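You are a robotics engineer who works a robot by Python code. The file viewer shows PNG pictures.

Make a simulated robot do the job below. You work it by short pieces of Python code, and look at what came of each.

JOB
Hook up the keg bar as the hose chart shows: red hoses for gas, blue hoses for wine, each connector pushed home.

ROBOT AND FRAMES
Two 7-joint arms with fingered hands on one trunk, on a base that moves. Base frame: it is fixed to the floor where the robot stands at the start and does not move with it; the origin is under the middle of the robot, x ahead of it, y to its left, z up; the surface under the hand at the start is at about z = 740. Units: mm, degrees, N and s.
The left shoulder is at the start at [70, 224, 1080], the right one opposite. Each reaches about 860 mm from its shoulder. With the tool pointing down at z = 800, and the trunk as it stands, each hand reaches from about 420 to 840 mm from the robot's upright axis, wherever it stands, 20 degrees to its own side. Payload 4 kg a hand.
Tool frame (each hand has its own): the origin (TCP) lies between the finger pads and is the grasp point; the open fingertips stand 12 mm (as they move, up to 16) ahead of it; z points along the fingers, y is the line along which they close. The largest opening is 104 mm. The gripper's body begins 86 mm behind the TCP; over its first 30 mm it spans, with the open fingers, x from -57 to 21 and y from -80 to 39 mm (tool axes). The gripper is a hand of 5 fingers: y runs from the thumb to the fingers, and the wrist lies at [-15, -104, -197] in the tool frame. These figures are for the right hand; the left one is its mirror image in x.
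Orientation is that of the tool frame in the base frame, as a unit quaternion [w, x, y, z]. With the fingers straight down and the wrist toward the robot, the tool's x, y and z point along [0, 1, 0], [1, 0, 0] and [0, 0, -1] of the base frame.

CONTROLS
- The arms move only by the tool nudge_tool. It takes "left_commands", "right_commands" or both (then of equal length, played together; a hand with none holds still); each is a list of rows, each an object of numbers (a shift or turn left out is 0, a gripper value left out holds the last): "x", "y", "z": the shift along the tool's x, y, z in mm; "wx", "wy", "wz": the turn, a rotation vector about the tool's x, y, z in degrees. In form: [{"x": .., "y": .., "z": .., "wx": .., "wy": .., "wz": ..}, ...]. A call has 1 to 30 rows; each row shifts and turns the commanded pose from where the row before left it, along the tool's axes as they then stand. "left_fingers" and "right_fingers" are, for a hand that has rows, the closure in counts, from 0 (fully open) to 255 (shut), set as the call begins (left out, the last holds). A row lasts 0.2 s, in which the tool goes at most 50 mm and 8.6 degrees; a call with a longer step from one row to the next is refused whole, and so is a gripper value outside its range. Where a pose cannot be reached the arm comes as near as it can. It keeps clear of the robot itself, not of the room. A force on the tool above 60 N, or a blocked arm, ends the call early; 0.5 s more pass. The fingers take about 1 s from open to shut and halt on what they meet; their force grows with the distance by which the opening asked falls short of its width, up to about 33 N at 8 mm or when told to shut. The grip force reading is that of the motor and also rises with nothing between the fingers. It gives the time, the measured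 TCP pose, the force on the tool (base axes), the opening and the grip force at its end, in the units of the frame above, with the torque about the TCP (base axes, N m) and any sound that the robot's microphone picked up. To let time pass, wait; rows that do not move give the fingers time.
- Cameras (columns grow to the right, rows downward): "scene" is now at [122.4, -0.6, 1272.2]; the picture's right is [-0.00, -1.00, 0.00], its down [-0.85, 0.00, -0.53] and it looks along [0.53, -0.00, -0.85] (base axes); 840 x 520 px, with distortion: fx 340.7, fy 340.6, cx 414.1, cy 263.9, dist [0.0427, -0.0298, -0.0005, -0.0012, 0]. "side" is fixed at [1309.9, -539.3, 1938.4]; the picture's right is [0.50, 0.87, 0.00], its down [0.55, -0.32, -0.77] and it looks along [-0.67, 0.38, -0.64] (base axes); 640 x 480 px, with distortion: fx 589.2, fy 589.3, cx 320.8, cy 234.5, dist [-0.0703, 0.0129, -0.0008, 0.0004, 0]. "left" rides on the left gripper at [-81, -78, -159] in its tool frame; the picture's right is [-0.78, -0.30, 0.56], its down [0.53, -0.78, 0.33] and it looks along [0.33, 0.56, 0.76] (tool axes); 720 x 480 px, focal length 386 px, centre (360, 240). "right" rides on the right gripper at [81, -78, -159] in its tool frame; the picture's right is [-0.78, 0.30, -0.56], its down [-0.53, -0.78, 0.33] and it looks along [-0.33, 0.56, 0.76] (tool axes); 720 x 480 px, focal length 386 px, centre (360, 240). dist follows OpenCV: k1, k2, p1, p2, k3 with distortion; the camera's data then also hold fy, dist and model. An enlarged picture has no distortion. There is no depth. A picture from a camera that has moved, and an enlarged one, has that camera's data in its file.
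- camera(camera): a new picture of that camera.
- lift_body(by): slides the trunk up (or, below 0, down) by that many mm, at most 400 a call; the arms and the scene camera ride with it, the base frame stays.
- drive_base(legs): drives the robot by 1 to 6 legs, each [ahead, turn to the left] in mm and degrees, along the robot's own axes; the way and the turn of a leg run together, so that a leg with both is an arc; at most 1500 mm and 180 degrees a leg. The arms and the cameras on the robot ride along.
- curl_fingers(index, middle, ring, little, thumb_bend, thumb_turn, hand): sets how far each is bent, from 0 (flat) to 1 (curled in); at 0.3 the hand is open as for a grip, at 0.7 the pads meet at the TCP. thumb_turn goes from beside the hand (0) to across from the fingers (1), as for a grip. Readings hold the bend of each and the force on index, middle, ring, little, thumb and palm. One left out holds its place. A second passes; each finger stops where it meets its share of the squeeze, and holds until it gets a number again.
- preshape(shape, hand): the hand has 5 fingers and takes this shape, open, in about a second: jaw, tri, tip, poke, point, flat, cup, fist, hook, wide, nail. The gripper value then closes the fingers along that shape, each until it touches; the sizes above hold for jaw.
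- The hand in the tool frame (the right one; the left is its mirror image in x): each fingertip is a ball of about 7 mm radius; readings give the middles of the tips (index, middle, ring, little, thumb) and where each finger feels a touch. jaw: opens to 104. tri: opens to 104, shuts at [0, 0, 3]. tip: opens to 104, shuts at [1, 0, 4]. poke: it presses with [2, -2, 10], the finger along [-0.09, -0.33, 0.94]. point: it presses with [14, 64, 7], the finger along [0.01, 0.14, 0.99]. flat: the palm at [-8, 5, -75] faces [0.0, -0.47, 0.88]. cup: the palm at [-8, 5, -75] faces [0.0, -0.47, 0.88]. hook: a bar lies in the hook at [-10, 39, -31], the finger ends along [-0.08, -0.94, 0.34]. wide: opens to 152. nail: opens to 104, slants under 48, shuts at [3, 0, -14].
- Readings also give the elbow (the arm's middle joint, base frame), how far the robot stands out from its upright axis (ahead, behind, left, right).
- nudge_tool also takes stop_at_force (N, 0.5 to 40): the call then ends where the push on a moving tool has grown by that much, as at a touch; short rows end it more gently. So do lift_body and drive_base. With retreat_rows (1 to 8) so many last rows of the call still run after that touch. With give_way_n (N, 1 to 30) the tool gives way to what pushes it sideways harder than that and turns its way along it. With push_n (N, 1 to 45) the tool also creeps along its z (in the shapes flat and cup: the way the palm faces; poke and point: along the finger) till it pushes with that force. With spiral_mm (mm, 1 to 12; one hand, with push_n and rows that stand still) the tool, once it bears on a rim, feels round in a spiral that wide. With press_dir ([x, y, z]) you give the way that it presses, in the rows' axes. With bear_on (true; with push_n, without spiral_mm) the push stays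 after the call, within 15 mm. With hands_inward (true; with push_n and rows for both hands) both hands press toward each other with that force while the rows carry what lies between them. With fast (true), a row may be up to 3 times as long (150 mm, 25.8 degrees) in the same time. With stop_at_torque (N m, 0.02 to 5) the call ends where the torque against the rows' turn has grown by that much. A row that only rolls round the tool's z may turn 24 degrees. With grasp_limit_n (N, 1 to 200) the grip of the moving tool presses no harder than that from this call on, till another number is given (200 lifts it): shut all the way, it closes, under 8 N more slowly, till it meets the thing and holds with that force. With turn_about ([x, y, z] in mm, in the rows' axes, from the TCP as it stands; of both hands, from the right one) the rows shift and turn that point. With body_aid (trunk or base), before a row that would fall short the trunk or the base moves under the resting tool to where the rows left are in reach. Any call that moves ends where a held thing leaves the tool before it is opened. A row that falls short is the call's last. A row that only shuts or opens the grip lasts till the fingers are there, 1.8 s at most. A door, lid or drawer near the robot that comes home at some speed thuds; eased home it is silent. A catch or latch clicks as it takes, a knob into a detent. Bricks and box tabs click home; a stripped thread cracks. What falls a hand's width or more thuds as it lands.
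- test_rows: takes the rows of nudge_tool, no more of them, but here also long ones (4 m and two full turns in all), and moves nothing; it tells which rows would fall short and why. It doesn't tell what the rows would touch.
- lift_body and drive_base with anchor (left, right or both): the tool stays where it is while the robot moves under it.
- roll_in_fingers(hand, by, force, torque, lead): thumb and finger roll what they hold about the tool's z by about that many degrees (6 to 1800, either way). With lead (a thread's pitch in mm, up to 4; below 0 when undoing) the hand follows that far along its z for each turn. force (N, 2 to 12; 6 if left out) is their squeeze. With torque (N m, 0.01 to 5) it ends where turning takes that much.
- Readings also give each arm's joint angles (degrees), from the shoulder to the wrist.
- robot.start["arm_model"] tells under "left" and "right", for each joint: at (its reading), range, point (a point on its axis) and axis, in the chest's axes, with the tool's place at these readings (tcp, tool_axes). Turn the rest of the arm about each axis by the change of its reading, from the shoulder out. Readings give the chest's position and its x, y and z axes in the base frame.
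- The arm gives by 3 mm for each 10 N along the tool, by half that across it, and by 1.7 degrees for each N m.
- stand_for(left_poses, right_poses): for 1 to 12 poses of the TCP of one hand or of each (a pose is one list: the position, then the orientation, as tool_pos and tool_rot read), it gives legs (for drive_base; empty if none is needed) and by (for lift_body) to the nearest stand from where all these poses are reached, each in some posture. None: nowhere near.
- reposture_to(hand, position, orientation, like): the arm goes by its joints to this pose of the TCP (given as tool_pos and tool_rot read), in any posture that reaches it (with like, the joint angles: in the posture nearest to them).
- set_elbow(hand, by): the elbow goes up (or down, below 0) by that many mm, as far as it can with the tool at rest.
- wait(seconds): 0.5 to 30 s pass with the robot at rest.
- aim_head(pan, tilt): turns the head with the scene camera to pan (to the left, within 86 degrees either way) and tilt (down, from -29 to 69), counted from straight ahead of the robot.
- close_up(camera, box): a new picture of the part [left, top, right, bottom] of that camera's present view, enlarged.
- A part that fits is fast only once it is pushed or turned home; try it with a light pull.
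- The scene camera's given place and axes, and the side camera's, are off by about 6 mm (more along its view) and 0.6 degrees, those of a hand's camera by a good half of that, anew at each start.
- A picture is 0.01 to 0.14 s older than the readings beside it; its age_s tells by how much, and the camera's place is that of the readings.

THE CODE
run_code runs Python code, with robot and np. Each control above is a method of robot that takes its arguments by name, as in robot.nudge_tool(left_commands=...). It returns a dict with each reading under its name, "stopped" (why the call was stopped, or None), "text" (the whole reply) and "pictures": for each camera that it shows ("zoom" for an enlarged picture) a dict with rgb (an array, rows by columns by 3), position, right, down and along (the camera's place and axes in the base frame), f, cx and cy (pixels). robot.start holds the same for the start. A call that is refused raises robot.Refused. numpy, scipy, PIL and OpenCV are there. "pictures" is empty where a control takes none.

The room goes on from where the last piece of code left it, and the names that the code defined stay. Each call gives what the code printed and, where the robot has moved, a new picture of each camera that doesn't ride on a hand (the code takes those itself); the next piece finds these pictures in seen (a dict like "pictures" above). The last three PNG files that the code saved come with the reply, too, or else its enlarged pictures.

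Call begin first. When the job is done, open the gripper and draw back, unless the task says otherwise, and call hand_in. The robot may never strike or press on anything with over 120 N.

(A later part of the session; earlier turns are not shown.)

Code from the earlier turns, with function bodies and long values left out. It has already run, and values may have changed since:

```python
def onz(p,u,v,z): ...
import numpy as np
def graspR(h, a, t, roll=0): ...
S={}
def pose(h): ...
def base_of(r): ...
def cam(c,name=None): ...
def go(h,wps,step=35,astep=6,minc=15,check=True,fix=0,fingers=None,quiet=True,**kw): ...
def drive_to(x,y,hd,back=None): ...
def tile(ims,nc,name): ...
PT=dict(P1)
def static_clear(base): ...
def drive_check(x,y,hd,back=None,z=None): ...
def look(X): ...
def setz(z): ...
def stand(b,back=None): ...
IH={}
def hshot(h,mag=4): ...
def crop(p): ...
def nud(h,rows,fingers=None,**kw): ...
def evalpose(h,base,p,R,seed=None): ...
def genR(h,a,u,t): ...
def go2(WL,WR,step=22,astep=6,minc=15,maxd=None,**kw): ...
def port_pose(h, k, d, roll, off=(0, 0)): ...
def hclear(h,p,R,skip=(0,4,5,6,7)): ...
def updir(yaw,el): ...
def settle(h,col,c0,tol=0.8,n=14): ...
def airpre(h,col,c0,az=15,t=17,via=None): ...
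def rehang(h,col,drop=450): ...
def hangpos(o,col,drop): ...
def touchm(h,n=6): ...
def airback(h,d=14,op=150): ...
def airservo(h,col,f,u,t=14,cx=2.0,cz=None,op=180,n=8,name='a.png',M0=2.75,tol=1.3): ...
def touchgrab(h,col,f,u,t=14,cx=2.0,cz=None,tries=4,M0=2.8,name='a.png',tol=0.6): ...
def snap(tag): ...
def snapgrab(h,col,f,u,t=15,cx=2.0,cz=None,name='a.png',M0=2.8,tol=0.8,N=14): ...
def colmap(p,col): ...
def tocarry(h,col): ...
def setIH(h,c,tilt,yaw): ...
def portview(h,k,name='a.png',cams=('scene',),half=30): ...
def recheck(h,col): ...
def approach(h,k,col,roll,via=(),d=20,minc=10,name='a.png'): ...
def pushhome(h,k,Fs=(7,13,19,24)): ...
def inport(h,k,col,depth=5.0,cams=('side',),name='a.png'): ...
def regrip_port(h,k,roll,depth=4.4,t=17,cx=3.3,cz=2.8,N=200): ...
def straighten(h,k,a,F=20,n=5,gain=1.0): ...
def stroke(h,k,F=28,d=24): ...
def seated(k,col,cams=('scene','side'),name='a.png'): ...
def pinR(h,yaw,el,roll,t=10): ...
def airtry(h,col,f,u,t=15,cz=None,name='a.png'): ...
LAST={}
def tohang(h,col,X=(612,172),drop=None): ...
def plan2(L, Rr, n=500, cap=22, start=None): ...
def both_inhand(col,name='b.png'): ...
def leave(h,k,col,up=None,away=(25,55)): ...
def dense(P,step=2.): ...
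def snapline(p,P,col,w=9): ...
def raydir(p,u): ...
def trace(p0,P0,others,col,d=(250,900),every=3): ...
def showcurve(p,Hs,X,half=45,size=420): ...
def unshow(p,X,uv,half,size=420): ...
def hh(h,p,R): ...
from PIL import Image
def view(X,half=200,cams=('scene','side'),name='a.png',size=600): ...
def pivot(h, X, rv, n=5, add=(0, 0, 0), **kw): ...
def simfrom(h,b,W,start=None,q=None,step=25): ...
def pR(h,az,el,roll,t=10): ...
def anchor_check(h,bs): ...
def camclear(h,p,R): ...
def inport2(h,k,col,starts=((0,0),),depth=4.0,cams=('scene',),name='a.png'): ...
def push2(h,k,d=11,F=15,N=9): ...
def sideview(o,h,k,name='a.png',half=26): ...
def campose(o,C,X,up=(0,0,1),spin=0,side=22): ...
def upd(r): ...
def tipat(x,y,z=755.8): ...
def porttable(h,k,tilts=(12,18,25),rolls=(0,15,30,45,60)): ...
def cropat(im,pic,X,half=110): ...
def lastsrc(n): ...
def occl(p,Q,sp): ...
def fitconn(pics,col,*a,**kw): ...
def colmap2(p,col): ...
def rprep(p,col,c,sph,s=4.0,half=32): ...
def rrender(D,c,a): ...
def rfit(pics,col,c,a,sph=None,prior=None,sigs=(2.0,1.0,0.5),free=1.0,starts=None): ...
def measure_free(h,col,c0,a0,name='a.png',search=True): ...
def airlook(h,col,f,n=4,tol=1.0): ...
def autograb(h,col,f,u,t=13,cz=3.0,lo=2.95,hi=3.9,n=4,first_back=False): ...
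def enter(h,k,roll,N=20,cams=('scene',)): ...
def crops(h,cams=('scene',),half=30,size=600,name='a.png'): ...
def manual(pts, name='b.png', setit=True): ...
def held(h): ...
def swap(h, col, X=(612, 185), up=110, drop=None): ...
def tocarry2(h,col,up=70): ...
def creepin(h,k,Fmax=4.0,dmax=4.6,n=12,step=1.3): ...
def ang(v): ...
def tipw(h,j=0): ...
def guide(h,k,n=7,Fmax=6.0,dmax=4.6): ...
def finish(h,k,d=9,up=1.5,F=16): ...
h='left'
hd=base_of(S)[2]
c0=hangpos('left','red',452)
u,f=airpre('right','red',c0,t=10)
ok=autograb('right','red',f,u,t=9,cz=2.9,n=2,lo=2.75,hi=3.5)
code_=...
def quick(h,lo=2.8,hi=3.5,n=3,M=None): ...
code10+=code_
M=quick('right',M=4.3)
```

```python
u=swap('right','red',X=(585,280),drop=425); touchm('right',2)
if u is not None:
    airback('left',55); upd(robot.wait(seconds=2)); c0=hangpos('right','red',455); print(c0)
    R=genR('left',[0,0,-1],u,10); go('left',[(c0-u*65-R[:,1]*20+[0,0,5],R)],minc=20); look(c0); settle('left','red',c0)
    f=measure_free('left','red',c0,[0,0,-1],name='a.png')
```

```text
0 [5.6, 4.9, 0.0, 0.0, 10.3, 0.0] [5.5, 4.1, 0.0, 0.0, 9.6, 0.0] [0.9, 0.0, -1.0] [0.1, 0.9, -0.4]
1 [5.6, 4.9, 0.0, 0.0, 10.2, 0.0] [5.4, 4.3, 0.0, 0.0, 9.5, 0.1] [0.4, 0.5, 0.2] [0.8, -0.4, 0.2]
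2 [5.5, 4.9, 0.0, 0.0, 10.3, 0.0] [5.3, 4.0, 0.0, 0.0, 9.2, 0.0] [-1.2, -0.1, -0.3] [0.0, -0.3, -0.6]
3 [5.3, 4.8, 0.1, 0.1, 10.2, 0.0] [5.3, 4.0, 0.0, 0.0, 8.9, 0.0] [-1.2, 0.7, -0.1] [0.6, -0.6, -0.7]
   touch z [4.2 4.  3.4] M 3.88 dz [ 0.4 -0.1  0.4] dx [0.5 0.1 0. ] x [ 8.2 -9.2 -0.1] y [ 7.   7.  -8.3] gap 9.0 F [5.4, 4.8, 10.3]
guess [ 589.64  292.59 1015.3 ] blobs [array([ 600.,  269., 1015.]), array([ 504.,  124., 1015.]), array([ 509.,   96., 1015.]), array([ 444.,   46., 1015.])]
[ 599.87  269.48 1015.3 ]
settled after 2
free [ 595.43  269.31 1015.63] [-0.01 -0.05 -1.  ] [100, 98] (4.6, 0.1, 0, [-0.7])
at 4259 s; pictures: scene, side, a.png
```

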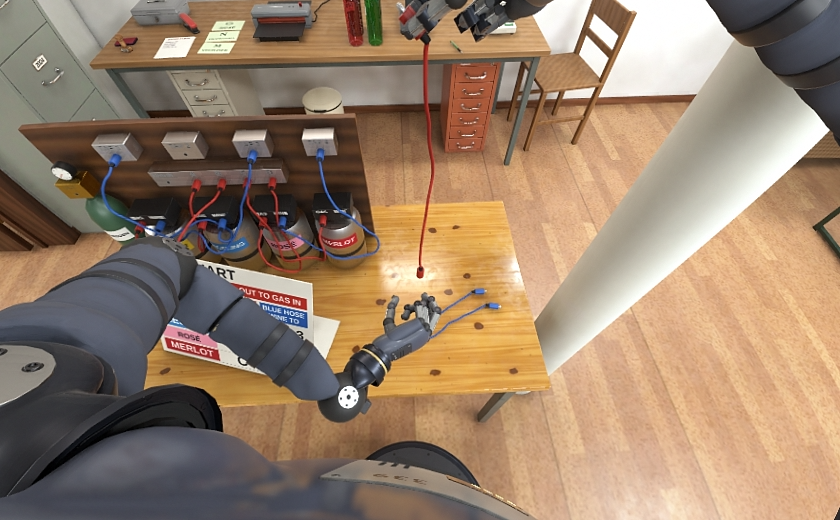

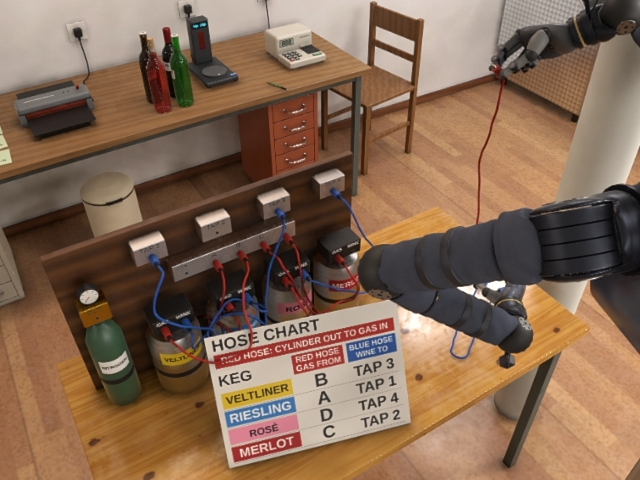

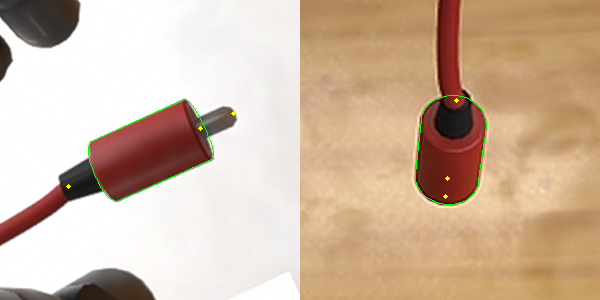

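```python
ok=autograb('left','red',f,u,t=8,cz=3.3,n=2,lo=2.75,hi=3.7); print(ok); nud('left',[{}]*1,255,grasp_limit_n=10); touchm('right',1)
if ok:
    ok=tocarry2('left','red'); print(ok)
if ok:
    setIH('left',[-2,-3,3],4,0); setIH('right',[1.5,-0.5,4.5],5,0); touchm('left',2); touchm('right',2)
    crops('left',name='b.png'); CL=LAST['crops']; crops('right',name='c.png'); CR=LAST['crops']
```

```text
free [ 595.59  269.17 1015.73] [-0.03 -0.04 -1.  ] [100, 96] (3.1, 0.1, 0, [-0.9])
free [ 595.5   269.23 1015.7 ] [-0.03 -0.04 -1.  ] [100, 97] (3.2, 0.1, 0, [-0.9])
   touch z [4.  3.9 3.3] M 3.73 dz [ 0.9  0.  -0.2] dx [ 0.1 -0.1  0.6] x [-7.8  9.2  0.3] y [ 6.8  5.  -9.1] gap 10.9 F [5.8, 6.6, 12.5]
   touch z [3.9 3.9 3.1] M 3.63 dz [ 0.8  0.  -0.4] dx [ 0.2 -0.3  0.5] x [-7.7  9.   0.2] y [ 6.6  5.2 -8.8] gap 10.9 F [5.9, 6.5, 12.5]
try 0 cz 3.3 M 3.63
True
   touch z [4.4 4.6 3.3] M 4.10 dz [1.  0.6 0.9] dx [-0.1  0.2  0.4] x [ 8.9 -9.5  0.1] y [ 7.4  6.7 -7.9] gap 7.8 F [4.7, 5.8, 10.4]
0 [4.5, 4.8, 0.0, 0.1, 9.1, 0.1] [5.5, 5.4, 0.1, 0.1, 11.0, 0.0] [0.4, -0.5, -0.2] [0.6, 0.0, 0.0]
1 [4.5, 5.0, 0.1, 0.0, 9.3, 0.0] [5.7, 5.4, 0.0, 0.1, 10.9, 0.0] [1.1, -0.1, -0.7] [0.5, 0.9, -0.6]
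2 [4.4, 4.8, 0.0, 0.0, 9.3, 0.1] [5.8, 5.3, 0.0, 0.0, 10.8, 0.0] [0.2, 0.9, -0.5] [-0.1, 0.1, 0.2]
True
   touch z [3.8 4.4 3.2] M 3.82 dz [0.2 0.4 0.2] dx [-0.5 -0.3  0.5] x [-10.2   8.4  -1. ] y [ 6.4  5.9 -9. ] gap 10.3 F [4.2, 5.3, 9.5]
   touch z [3.8 4.4 4.4] M 4.20 dz [-0.2  0.   1.6] dx [ 0.4 -0.4 -0.5] x [ 9.1 -8.1  0.9] y [ 6.7  7.  -7.4] gap 7.1 F [5.7, 5.4, 11.0]
at 4292 s; pictures: scene, side, a.png, b.png, c.png
```

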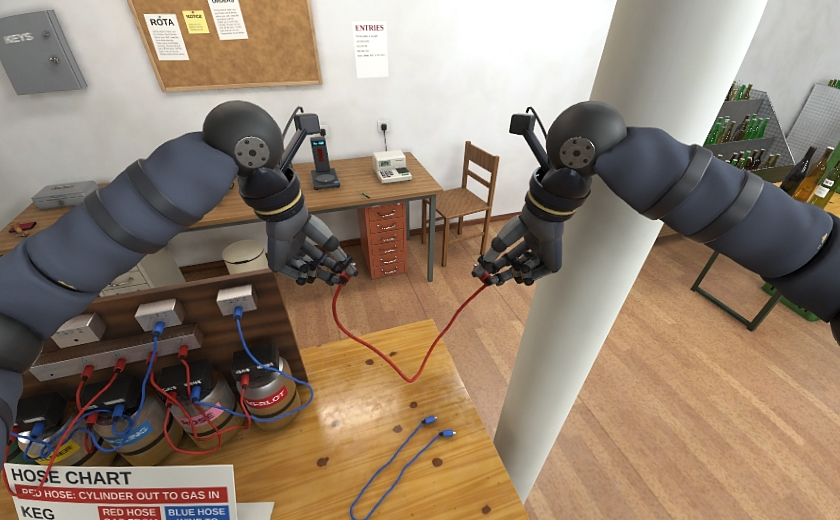

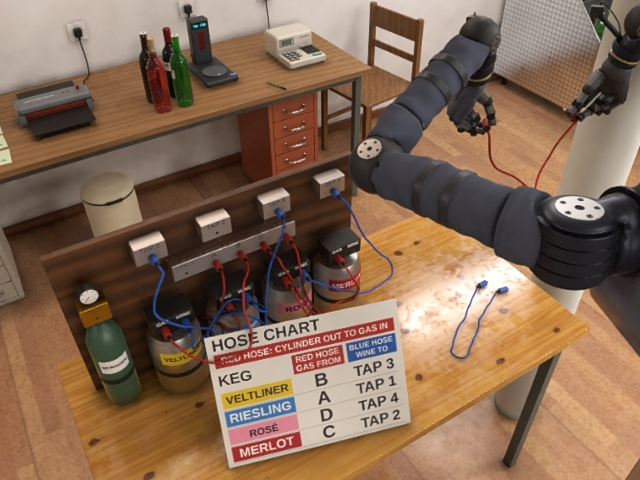

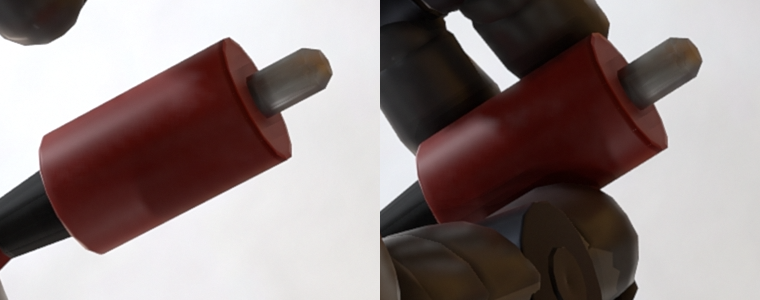

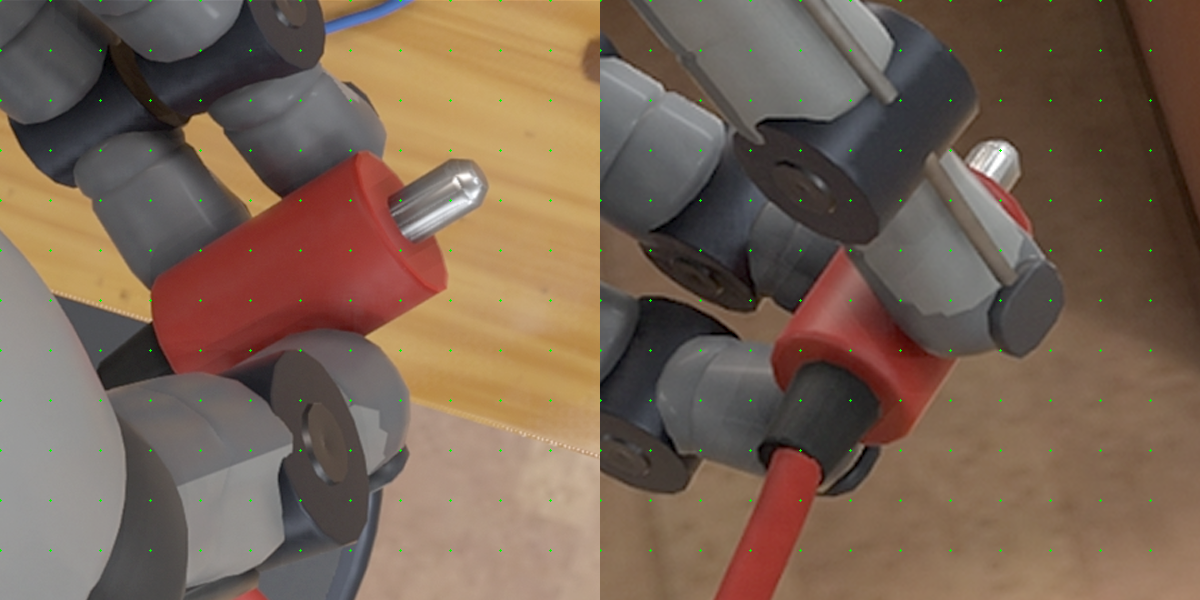

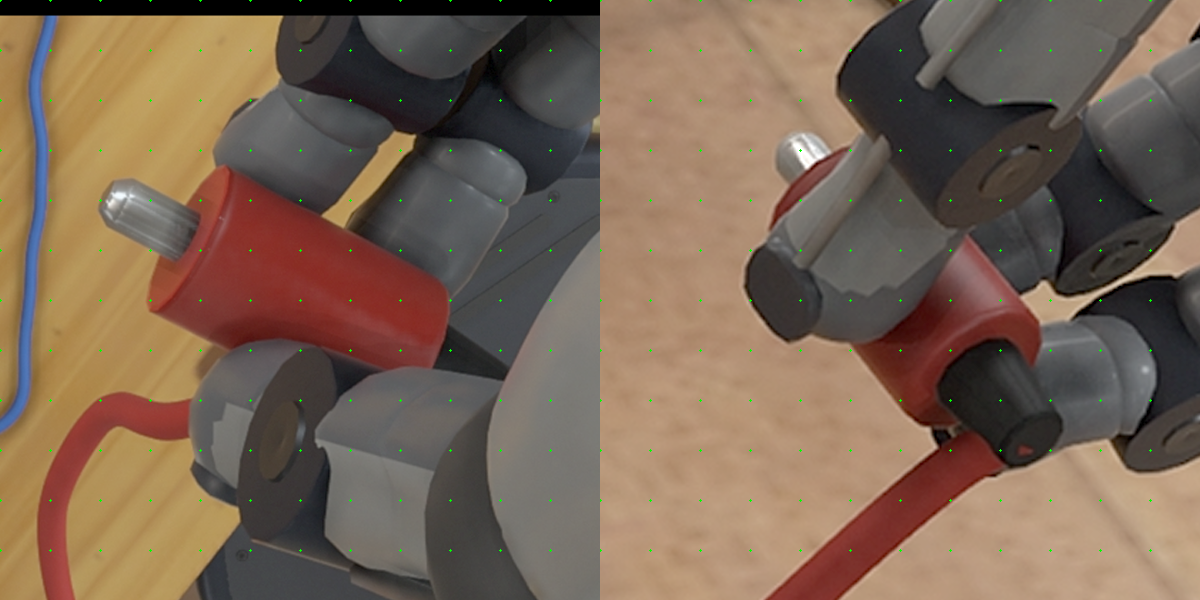

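```python
LAST['crops']=CL; print(manual([(0,21.95,474,181),(0,13.25,400,222),(0,-13.25,192,358),(1,21.95,1000,155),(1,-13.25,842,390)]))
LAST['crops']=CR; print(manual([(0,21.95,111,201),(0,13.25,188,239),(0,-13.25,410,360),(1,21.95,797,148),(1,-13.25,974,370)]))
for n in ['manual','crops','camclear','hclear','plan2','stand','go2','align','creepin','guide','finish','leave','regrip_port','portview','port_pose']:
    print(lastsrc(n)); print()
```

```text
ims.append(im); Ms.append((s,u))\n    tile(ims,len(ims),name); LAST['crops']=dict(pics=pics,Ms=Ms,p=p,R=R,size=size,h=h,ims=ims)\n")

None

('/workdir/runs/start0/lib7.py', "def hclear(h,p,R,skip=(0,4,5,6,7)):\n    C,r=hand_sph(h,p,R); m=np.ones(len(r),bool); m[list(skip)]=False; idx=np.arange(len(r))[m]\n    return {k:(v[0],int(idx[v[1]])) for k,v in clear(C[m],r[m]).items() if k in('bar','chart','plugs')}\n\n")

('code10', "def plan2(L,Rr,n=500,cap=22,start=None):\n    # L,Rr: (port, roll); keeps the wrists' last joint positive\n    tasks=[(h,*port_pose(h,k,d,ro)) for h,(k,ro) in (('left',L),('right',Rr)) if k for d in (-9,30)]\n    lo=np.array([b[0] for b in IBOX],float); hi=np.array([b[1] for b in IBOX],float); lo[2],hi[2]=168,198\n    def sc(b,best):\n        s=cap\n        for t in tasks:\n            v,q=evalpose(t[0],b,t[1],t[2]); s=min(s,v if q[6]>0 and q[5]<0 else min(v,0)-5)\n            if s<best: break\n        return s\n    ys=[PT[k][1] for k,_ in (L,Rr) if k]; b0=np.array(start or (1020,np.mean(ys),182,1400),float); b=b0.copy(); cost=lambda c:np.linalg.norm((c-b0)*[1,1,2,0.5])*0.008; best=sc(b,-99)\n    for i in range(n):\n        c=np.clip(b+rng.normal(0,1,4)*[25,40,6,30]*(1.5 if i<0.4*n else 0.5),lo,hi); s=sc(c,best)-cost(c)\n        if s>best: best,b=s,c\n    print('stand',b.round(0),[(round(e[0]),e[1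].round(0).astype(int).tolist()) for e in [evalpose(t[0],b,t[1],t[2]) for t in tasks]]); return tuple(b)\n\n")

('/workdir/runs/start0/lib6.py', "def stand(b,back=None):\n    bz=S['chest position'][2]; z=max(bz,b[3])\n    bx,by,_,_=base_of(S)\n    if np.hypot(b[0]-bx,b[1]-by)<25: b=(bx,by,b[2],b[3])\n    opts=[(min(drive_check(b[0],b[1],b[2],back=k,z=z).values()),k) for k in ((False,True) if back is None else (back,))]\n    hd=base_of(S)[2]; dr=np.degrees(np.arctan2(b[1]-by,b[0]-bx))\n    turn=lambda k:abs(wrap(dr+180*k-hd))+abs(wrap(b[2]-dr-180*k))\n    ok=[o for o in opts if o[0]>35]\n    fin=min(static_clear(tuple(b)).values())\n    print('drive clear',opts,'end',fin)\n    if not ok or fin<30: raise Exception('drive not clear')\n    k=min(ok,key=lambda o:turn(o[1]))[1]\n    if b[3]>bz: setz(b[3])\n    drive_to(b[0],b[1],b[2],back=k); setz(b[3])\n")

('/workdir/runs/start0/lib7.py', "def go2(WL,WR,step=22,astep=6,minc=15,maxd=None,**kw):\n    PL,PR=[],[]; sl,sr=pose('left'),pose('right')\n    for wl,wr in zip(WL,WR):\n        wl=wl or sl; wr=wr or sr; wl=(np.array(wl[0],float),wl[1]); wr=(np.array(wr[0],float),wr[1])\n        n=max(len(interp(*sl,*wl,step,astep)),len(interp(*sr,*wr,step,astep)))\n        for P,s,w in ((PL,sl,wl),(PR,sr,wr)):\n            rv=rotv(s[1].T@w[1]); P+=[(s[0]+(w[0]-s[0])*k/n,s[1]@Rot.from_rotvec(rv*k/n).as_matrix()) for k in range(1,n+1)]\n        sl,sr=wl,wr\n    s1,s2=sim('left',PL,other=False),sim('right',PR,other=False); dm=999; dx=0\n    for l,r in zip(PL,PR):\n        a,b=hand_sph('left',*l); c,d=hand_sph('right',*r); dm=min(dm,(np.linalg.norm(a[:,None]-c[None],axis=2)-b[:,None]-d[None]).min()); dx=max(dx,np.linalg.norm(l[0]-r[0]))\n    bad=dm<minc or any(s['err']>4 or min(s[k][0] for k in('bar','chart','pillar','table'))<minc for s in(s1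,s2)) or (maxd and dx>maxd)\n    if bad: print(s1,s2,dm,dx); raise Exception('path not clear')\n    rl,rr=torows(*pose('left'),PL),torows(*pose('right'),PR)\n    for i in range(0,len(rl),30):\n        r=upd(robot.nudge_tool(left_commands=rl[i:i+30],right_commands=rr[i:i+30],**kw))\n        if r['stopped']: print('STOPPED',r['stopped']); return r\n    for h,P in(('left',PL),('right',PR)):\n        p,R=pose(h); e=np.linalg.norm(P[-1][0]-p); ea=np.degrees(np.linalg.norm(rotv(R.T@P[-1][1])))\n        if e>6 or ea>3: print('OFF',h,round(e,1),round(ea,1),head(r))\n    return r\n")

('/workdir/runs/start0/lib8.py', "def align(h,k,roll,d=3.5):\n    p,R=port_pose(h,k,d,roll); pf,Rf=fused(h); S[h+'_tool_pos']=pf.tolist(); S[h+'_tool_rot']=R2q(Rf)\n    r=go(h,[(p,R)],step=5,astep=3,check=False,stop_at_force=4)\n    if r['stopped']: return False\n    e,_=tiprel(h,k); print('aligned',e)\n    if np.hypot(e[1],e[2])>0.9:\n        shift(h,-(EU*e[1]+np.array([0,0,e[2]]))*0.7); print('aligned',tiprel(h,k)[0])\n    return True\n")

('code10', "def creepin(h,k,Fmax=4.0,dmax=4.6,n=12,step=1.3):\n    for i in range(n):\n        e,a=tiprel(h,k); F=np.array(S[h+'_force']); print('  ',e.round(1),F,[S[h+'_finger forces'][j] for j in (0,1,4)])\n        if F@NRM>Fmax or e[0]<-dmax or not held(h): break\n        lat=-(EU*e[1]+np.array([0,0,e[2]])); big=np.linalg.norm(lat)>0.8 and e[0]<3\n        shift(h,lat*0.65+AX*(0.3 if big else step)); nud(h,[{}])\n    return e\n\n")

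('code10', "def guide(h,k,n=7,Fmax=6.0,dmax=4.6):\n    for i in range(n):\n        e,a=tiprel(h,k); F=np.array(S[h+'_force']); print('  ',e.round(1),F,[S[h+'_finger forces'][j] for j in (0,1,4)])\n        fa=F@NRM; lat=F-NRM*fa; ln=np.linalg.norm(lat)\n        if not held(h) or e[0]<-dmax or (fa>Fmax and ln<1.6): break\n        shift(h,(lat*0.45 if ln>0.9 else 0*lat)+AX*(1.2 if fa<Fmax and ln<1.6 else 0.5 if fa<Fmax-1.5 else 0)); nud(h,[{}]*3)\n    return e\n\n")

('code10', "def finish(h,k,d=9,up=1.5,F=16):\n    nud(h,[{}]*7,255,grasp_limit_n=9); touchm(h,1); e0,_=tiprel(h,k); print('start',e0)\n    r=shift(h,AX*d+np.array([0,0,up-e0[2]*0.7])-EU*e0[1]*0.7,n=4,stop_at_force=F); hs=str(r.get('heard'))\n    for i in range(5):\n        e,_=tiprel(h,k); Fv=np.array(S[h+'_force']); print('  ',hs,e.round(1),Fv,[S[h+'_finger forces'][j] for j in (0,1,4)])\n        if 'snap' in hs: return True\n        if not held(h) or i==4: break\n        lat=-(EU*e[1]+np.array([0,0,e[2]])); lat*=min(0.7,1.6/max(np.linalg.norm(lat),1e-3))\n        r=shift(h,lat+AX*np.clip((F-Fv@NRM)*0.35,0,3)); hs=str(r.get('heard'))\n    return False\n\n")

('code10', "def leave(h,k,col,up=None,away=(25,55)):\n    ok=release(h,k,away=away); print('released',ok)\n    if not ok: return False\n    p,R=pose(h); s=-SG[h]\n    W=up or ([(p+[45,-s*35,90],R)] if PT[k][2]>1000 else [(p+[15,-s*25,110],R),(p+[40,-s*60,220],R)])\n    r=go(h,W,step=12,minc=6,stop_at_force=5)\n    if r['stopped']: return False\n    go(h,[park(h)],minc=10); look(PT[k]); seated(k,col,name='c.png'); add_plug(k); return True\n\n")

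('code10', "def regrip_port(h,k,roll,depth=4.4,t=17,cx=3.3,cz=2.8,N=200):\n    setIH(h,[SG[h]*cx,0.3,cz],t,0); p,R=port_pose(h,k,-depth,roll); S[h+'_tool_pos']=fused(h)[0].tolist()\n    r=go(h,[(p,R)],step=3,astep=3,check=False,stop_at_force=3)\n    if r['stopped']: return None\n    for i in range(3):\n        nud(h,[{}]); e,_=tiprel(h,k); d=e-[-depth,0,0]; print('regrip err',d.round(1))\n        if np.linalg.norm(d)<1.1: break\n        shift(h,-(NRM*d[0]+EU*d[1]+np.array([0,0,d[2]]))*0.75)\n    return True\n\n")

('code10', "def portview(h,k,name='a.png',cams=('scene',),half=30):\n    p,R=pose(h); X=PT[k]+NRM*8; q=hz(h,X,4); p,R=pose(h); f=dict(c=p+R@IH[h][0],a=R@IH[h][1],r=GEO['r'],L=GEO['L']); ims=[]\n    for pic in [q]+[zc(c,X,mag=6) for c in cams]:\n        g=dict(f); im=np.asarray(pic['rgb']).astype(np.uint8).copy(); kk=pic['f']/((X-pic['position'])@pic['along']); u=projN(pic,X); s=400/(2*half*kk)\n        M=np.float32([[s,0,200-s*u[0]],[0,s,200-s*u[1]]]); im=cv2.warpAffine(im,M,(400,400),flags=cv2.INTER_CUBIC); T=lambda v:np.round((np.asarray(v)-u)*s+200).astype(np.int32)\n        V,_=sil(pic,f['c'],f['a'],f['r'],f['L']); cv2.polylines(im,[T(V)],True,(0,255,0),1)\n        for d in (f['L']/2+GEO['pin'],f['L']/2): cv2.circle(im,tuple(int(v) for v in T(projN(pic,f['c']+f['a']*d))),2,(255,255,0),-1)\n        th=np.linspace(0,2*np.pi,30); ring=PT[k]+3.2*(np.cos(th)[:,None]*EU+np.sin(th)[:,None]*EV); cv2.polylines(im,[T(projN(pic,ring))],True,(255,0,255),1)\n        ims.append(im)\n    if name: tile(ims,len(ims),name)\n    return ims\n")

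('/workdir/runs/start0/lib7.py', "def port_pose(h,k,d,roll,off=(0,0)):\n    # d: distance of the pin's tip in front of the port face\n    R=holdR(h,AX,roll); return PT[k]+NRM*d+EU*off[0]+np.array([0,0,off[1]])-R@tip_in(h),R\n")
at 4292 s; pictures: b.png
```

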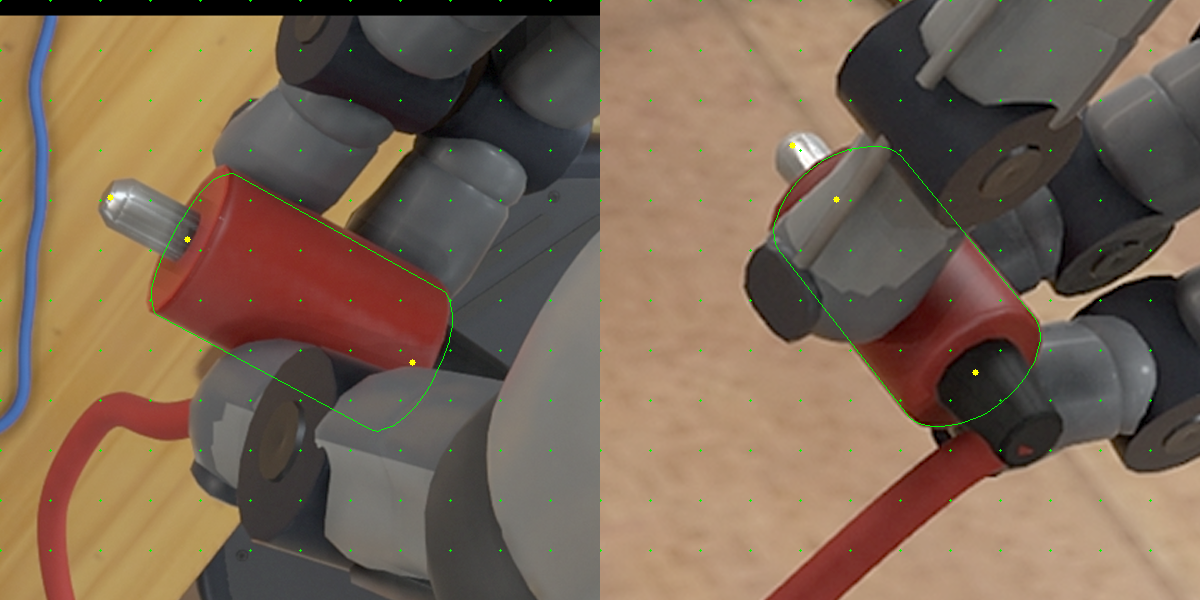

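```python
print(IH)
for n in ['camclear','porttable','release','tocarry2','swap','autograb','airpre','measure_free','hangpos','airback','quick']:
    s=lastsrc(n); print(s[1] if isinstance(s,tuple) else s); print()
for h,k in (('left','OUT'),('right','IN')):
    for ro in (10,15,20,25,30,40):
        p,R=port_pose(h,k,-8.7,ro); print(h,k,ro,hclear(h,p,R),camclear(h,p,R))
```

```text
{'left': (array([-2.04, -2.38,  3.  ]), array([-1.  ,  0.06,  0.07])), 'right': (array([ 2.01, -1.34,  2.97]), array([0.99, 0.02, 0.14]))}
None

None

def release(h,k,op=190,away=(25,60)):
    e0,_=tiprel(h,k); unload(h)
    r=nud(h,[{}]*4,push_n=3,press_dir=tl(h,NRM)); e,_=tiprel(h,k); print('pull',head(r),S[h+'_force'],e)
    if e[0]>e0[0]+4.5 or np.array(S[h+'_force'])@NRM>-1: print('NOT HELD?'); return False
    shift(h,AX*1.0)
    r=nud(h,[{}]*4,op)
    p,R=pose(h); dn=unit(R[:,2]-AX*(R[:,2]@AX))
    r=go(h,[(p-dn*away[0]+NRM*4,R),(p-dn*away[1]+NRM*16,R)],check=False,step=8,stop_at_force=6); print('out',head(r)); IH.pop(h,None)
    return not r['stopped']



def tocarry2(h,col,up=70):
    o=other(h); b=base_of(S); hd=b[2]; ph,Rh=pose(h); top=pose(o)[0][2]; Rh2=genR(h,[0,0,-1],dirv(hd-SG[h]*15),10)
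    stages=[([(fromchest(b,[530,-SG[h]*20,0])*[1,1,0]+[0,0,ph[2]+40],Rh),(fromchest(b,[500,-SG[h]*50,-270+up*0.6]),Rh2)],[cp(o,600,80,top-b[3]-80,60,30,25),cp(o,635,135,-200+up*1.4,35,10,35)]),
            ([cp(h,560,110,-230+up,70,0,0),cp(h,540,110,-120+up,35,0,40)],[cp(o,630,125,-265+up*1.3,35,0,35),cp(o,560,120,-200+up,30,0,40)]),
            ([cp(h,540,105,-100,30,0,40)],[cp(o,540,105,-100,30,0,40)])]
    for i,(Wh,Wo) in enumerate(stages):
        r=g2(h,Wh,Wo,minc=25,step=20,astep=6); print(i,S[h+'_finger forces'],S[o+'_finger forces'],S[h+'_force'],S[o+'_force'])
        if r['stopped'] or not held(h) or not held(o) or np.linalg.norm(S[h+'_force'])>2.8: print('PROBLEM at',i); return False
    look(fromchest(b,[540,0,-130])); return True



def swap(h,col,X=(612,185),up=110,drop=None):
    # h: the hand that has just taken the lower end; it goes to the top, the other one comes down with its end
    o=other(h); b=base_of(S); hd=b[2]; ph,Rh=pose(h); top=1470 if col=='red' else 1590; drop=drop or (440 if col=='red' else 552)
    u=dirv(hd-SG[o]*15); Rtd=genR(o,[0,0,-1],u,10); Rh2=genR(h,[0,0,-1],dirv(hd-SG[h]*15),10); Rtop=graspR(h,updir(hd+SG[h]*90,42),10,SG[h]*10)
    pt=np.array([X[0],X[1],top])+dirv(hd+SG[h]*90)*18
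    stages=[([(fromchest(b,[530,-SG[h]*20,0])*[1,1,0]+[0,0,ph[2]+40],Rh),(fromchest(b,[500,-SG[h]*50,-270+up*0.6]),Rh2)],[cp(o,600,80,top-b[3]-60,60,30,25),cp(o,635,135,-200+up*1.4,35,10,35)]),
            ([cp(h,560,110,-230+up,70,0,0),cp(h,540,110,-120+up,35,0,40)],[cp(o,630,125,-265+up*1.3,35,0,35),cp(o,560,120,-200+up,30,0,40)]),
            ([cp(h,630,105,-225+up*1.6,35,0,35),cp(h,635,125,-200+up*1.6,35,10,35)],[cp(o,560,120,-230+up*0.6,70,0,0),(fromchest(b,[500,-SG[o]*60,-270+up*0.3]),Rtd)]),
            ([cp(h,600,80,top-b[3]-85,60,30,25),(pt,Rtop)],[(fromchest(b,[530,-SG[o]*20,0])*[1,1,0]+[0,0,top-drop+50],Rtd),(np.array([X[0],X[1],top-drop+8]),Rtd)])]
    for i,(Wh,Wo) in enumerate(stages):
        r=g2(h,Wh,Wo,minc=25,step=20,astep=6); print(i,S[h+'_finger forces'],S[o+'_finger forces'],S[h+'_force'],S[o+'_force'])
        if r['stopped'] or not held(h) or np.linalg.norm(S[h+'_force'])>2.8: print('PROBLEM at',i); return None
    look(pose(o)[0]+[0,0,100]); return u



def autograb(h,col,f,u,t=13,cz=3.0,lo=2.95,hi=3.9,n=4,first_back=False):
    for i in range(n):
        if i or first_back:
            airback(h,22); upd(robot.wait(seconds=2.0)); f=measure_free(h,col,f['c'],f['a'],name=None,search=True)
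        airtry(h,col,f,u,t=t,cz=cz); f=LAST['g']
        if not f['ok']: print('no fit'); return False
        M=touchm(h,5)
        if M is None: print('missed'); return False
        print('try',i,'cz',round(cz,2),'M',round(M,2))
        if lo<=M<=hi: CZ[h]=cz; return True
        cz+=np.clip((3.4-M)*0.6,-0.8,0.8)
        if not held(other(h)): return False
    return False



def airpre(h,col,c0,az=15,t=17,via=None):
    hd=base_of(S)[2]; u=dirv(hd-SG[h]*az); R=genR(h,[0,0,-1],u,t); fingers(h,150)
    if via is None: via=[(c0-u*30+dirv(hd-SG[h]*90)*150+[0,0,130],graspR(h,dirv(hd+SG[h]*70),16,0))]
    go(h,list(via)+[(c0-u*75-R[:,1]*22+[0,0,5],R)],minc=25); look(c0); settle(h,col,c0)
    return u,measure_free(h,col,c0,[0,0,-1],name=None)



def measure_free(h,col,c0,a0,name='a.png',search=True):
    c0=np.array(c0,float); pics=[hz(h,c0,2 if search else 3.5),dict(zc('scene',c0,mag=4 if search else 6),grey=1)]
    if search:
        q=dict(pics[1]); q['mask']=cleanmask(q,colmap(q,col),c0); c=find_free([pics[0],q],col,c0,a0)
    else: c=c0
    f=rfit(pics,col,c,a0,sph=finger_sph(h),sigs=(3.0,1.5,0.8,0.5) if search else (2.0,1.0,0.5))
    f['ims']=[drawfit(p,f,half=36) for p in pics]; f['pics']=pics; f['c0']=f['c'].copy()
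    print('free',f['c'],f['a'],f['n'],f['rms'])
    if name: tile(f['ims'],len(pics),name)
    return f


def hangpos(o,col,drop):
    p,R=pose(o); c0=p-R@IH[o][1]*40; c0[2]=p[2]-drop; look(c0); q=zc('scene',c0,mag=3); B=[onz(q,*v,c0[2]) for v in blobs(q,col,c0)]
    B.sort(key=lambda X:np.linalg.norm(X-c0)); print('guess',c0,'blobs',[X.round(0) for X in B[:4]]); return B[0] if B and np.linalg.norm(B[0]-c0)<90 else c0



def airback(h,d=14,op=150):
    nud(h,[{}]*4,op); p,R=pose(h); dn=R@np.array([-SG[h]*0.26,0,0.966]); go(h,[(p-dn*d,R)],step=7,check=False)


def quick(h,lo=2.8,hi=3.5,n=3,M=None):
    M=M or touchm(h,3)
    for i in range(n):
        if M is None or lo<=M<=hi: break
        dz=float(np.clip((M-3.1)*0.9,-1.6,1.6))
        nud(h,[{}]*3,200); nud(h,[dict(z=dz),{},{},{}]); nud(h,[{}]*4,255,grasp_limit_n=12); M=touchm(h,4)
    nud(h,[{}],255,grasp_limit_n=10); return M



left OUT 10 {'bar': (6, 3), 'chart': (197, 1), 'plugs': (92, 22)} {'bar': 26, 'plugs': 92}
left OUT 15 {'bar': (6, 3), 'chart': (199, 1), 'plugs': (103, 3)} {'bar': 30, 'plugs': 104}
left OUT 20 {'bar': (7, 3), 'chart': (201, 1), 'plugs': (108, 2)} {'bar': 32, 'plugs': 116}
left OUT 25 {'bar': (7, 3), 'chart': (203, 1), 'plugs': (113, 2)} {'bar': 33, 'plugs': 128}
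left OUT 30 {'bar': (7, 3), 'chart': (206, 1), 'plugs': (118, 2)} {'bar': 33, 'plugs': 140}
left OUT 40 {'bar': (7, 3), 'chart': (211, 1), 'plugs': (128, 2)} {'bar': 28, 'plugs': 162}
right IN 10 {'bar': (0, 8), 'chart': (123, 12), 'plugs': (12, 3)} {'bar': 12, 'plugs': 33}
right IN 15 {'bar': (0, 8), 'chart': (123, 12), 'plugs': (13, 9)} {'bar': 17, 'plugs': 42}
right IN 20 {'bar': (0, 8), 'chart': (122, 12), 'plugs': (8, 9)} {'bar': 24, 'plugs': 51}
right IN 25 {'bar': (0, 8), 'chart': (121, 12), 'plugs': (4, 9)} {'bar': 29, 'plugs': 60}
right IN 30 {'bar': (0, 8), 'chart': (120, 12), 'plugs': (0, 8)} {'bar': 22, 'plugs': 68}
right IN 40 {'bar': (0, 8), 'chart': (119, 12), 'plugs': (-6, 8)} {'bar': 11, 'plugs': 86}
at 4292 s; pictures: none, as the robot has not moved
```

```python
import inspect
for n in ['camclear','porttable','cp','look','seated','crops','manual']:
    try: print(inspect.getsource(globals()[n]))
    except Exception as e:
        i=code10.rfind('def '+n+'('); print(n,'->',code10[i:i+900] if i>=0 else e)
bb=plan2(('OUT',30),('IN',16)); print(bb, base_of(S))
```

```text
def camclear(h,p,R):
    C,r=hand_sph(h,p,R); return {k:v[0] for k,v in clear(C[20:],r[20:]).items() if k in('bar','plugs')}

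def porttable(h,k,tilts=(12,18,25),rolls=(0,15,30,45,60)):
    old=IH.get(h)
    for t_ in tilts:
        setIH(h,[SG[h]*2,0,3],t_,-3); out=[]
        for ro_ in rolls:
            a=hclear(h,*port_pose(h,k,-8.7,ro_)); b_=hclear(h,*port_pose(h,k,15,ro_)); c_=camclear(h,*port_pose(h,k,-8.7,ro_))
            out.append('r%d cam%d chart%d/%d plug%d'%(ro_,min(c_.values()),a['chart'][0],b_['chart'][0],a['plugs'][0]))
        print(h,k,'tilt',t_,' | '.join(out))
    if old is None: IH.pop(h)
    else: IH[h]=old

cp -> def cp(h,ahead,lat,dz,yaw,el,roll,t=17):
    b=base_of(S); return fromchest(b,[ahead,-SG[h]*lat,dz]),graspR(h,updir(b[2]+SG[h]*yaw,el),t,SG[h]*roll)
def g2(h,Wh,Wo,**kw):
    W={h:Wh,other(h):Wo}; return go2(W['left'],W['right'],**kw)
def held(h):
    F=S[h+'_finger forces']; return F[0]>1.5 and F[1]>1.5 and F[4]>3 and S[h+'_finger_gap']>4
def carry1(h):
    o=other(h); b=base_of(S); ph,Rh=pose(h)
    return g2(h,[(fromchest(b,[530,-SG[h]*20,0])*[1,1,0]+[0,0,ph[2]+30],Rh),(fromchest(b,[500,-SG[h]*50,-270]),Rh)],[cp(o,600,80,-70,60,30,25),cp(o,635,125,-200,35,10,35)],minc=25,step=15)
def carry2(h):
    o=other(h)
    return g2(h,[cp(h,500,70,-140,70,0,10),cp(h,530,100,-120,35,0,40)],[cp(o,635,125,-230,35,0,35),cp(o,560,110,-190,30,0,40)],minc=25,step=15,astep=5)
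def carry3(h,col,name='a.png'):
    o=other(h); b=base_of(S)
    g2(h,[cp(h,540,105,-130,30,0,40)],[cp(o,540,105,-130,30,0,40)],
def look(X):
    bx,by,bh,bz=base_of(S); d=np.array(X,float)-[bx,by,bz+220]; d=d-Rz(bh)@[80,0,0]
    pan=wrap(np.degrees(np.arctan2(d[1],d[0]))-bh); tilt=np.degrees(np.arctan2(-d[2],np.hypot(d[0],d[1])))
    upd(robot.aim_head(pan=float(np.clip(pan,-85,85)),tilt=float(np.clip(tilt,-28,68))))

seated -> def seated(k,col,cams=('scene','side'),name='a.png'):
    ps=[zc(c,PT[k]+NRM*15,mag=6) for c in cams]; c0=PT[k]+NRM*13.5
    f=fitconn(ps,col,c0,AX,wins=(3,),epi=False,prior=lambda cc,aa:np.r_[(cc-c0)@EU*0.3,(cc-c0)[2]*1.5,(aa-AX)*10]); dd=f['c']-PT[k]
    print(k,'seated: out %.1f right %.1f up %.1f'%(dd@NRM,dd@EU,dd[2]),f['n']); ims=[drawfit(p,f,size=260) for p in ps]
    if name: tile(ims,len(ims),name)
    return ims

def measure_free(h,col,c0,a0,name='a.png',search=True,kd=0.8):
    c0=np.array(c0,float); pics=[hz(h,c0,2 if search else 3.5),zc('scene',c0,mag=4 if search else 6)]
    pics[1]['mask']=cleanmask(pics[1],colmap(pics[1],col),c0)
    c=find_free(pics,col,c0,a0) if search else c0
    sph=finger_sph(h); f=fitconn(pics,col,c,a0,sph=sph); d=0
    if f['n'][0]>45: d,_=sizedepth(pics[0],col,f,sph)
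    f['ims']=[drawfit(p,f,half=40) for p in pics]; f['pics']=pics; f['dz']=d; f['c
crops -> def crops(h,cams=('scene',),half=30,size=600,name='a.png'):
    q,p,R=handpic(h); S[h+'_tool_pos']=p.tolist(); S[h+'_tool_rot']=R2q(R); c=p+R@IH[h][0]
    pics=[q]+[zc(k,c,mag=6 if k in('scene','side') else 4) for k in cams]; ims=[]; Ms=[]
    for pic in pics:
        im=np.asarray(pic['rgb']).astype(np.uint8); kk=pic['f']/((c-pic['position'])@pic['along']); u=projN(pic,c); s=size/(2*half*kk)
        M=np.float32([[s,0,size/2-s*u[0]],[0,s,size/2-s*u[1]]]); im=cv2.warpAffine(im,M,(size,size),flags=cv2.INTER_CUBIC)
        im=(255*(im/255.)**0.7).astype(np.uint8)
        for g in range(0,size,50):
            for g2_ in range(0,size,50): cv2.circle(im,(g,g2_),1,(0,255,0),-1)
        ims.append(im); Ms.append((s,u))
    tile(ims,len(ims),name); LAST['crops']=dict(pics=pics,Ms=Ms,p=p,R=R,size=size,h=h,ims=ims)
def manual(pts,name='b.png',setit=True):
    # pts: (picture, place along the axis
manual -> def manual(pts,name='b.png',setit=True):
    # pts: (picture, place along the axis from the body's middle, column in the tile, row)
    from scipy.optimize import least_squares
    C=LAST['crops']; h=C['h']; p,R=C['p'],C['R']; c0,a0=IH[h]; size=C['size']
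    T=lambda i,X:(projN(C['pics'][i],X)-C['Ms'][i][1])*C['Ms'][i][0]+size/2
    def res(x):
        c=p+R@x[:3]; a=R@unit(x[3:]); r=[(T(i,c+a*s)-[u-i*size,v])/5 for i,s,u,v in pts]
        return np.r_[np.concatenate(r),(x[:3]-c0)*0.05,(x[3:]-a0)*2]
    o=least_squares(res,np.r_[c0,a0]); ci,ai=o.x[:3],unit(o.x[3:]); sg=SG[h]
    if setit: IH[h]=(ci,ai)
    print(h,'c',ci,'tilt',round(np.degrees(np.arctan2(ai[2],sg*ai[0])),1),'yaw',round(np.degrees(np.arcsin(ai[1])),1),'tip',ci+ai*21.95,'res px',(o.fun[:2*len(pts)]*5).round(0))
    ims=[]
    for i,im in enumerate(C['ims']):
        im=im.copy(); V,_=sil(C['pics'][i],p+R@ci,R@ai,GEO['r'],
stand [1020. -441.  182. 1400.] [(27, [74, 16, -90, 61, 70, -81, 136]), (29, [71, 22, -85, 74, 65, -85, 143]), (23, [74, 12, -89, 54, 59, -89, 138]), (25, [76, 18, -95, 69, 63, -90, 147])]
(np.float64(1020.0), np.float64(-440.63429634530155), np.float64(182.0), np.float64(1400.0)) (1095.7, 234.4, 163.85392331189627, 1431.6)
at 4292 s; pictures: none, as the robot has not moved
```

```python
stand(bb); print(base_of(S), held('left'), held('right'), S['left_finger forces'], S['right_finger forces'])
look((PT['OUT']+PT['IN'])/2+[60,0,30]); print(pose('left')[0],pose('right')[0])
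```

```text
drive clear [(88, False), (48, True)] end 183
STOPPED stopped in leg 3: the robot was blocked (the scanner: something stands in the base's way); the commanded pose is now the measured one
base [1018.1, -450.6, 108.1]
(1017.0, -446.2, 108.31898762875271, 1402.0) True True [5.5, 4.0, 0.0, 0.0, 9.4, 0.1] [5.4, 5.7, 0.0, 0.1, 11.0, 0.1]
[ 748.2   32.6 1303.5] [ 945.9   99.3 1303.6]
at 4308 s; pictures: scene, side
```

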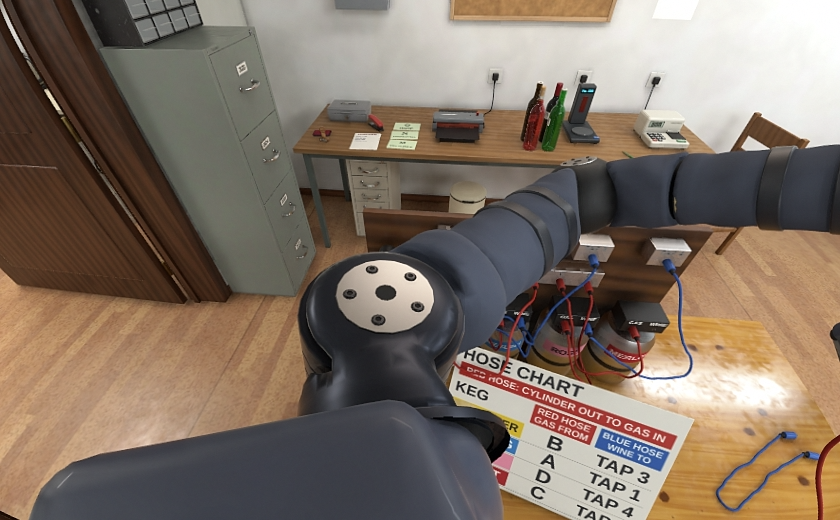

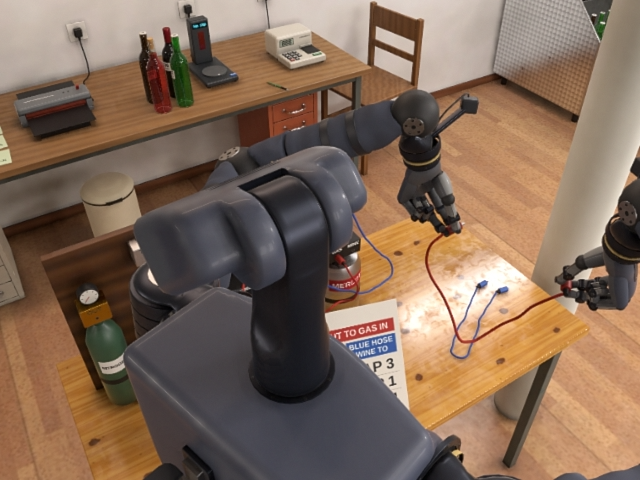

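```python
r=upd(robot.drive_base(legs=[[0,-24],[230,-46]])); print(r['stopped'],S['robot x, y, heading'])
if not r['stopped']:
    bx,by,bh=S['robot x, y, heading']
    print(drive_check(1135,-438,182,back=True))
    drive_to(1135,-438,182,back=True)
    print(held('left'),held('right')); look([760,-500,300])
```

```text
None [1119.7, -256.7, 38.5]
{'bar': 253, 'chart': 283, 'pillar': 483, 'plugs': 251, 'table': 540}
base [1137.9, -440.6, -177.3]
True True
at 4321 s; pictures: scene, side
```

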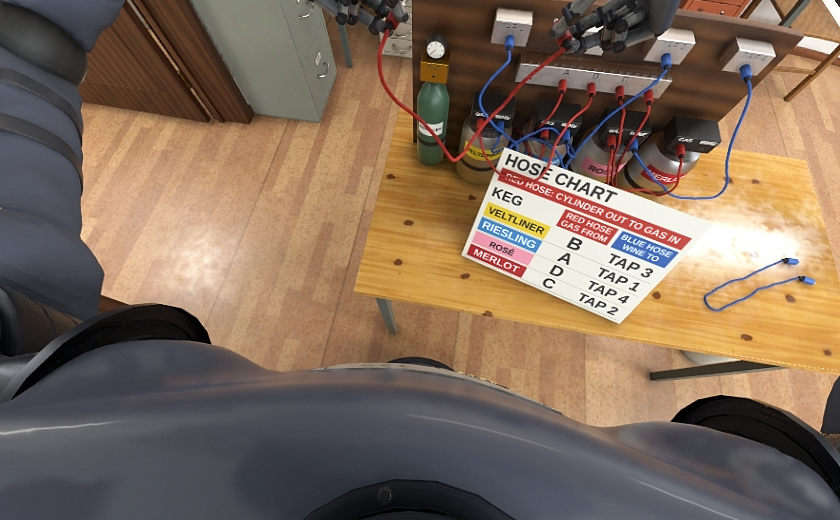

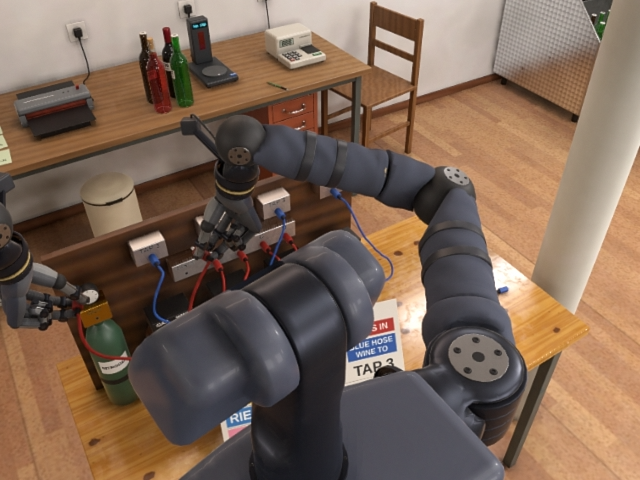

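```python
q=cam('scene'); print(onz(q,392,333,0), onz(q,357,292,740))
for x in (1020,1040,1060,1080):
    for z in (1400,1370):
        b=(x,-443,182.7,z); print(x,z,[round(evalpose(h,b,*port_pose(h,k,d,ro))[0]) for h,k,ro in (('left','OUT',30),('right','IN',16)) for d in (-9,30)])
```

```text
[ 763.91 -608.96    0.  ] [ 803.93 -646.81  740.  ]
1020 1400 [26, 30, 25, 24]
1020 1370 [27, 28, 26, 23]
1040 1400 [22, 29, 17, 27]
1040 1370 [24, 30, 20, 27]
1060 1400 [12, 26, 6, 25]
1060 1370 [16, 27, 10, 26]
1080 1400 [-3, 21, -17, 17]
1080 1370 [3, 23, -6, 20]
at 4321 s; pictures: none, as the robot has not moved
```

```python
r=upd(robot.drive_base(legs=[[103,0]])); print(r['stopped'],S['robot x, y, heading']); setz(1390)
look((PT['OUT']+PT['IN'])/2+[60,0,30])
pl,Rl=port_pose('left','OUT',45,30); pr,Rr=port_pose('right','IN',45,16); print(pl,pr,pose('left')[0],pose('right')[0])
print(hclear('left',pl,Rl),hclear('right',pr,Rr))
```

```text
None [1035.9, -442.8, -177.6]
[ 435.81 -547.27 1032.72] [ 405.18 -331.92 1037.69] [ 501.  -569.7 1290.7] [ 492.8 -361.6 1290.5]
{'bar': (56, 8), 'chart': (179, 1), 'plugs': (134, 1)} {'bar': (54, 8), 'chart': (78, 12), 'plugs': (31, 8)}
at 4326 s; pictures: scene, side
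```

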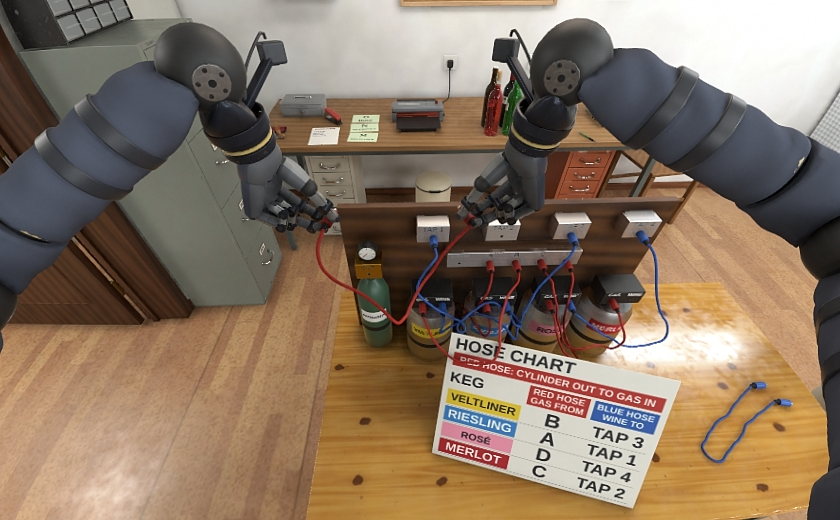

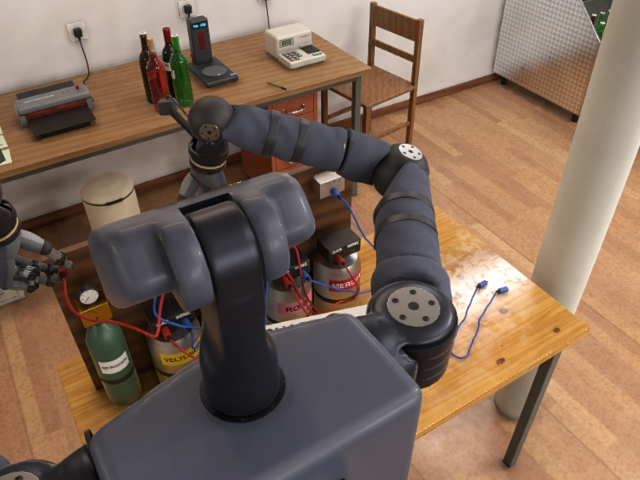

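```python
pl,Rl=port_pose('left','OUT',40,30); pr,Rr=port_pose('right','IN',30,16)
r=go2([(pl+[10,-40,130],Rl),(pl+[0,-15,15],Rl)],[(pr+[20,0,130],Rr),(pr+[0,0,12],Rr)],step=15,astep=5,minc=8,maxd=340)
print(r['stopped'],S['left_force'],S['right_force'],S['left_finger forces'],S['right_finger forces'])
look(PT['IN']+[20,-20,0]); pr,Rr=port_pose('right','IN',14,16); r=go('right',[(pr,Rr)],step=6,check=False,stop_at_force=3); print(r['stopped'],S['right_force'])
crops('right')
```

```text
None [-0.1, -0.3, 0.5] [0.7, 0.0, -0.5] [4.1, 4.6, 0.1, 0.0, 8.5, 0.0] [5.6, 4.7, 0.0, 0.0, 10.4, 0.1]
None [-0.9, 0.3, 0.0]
at 4333 s; pictures: scene, side, a.png
```

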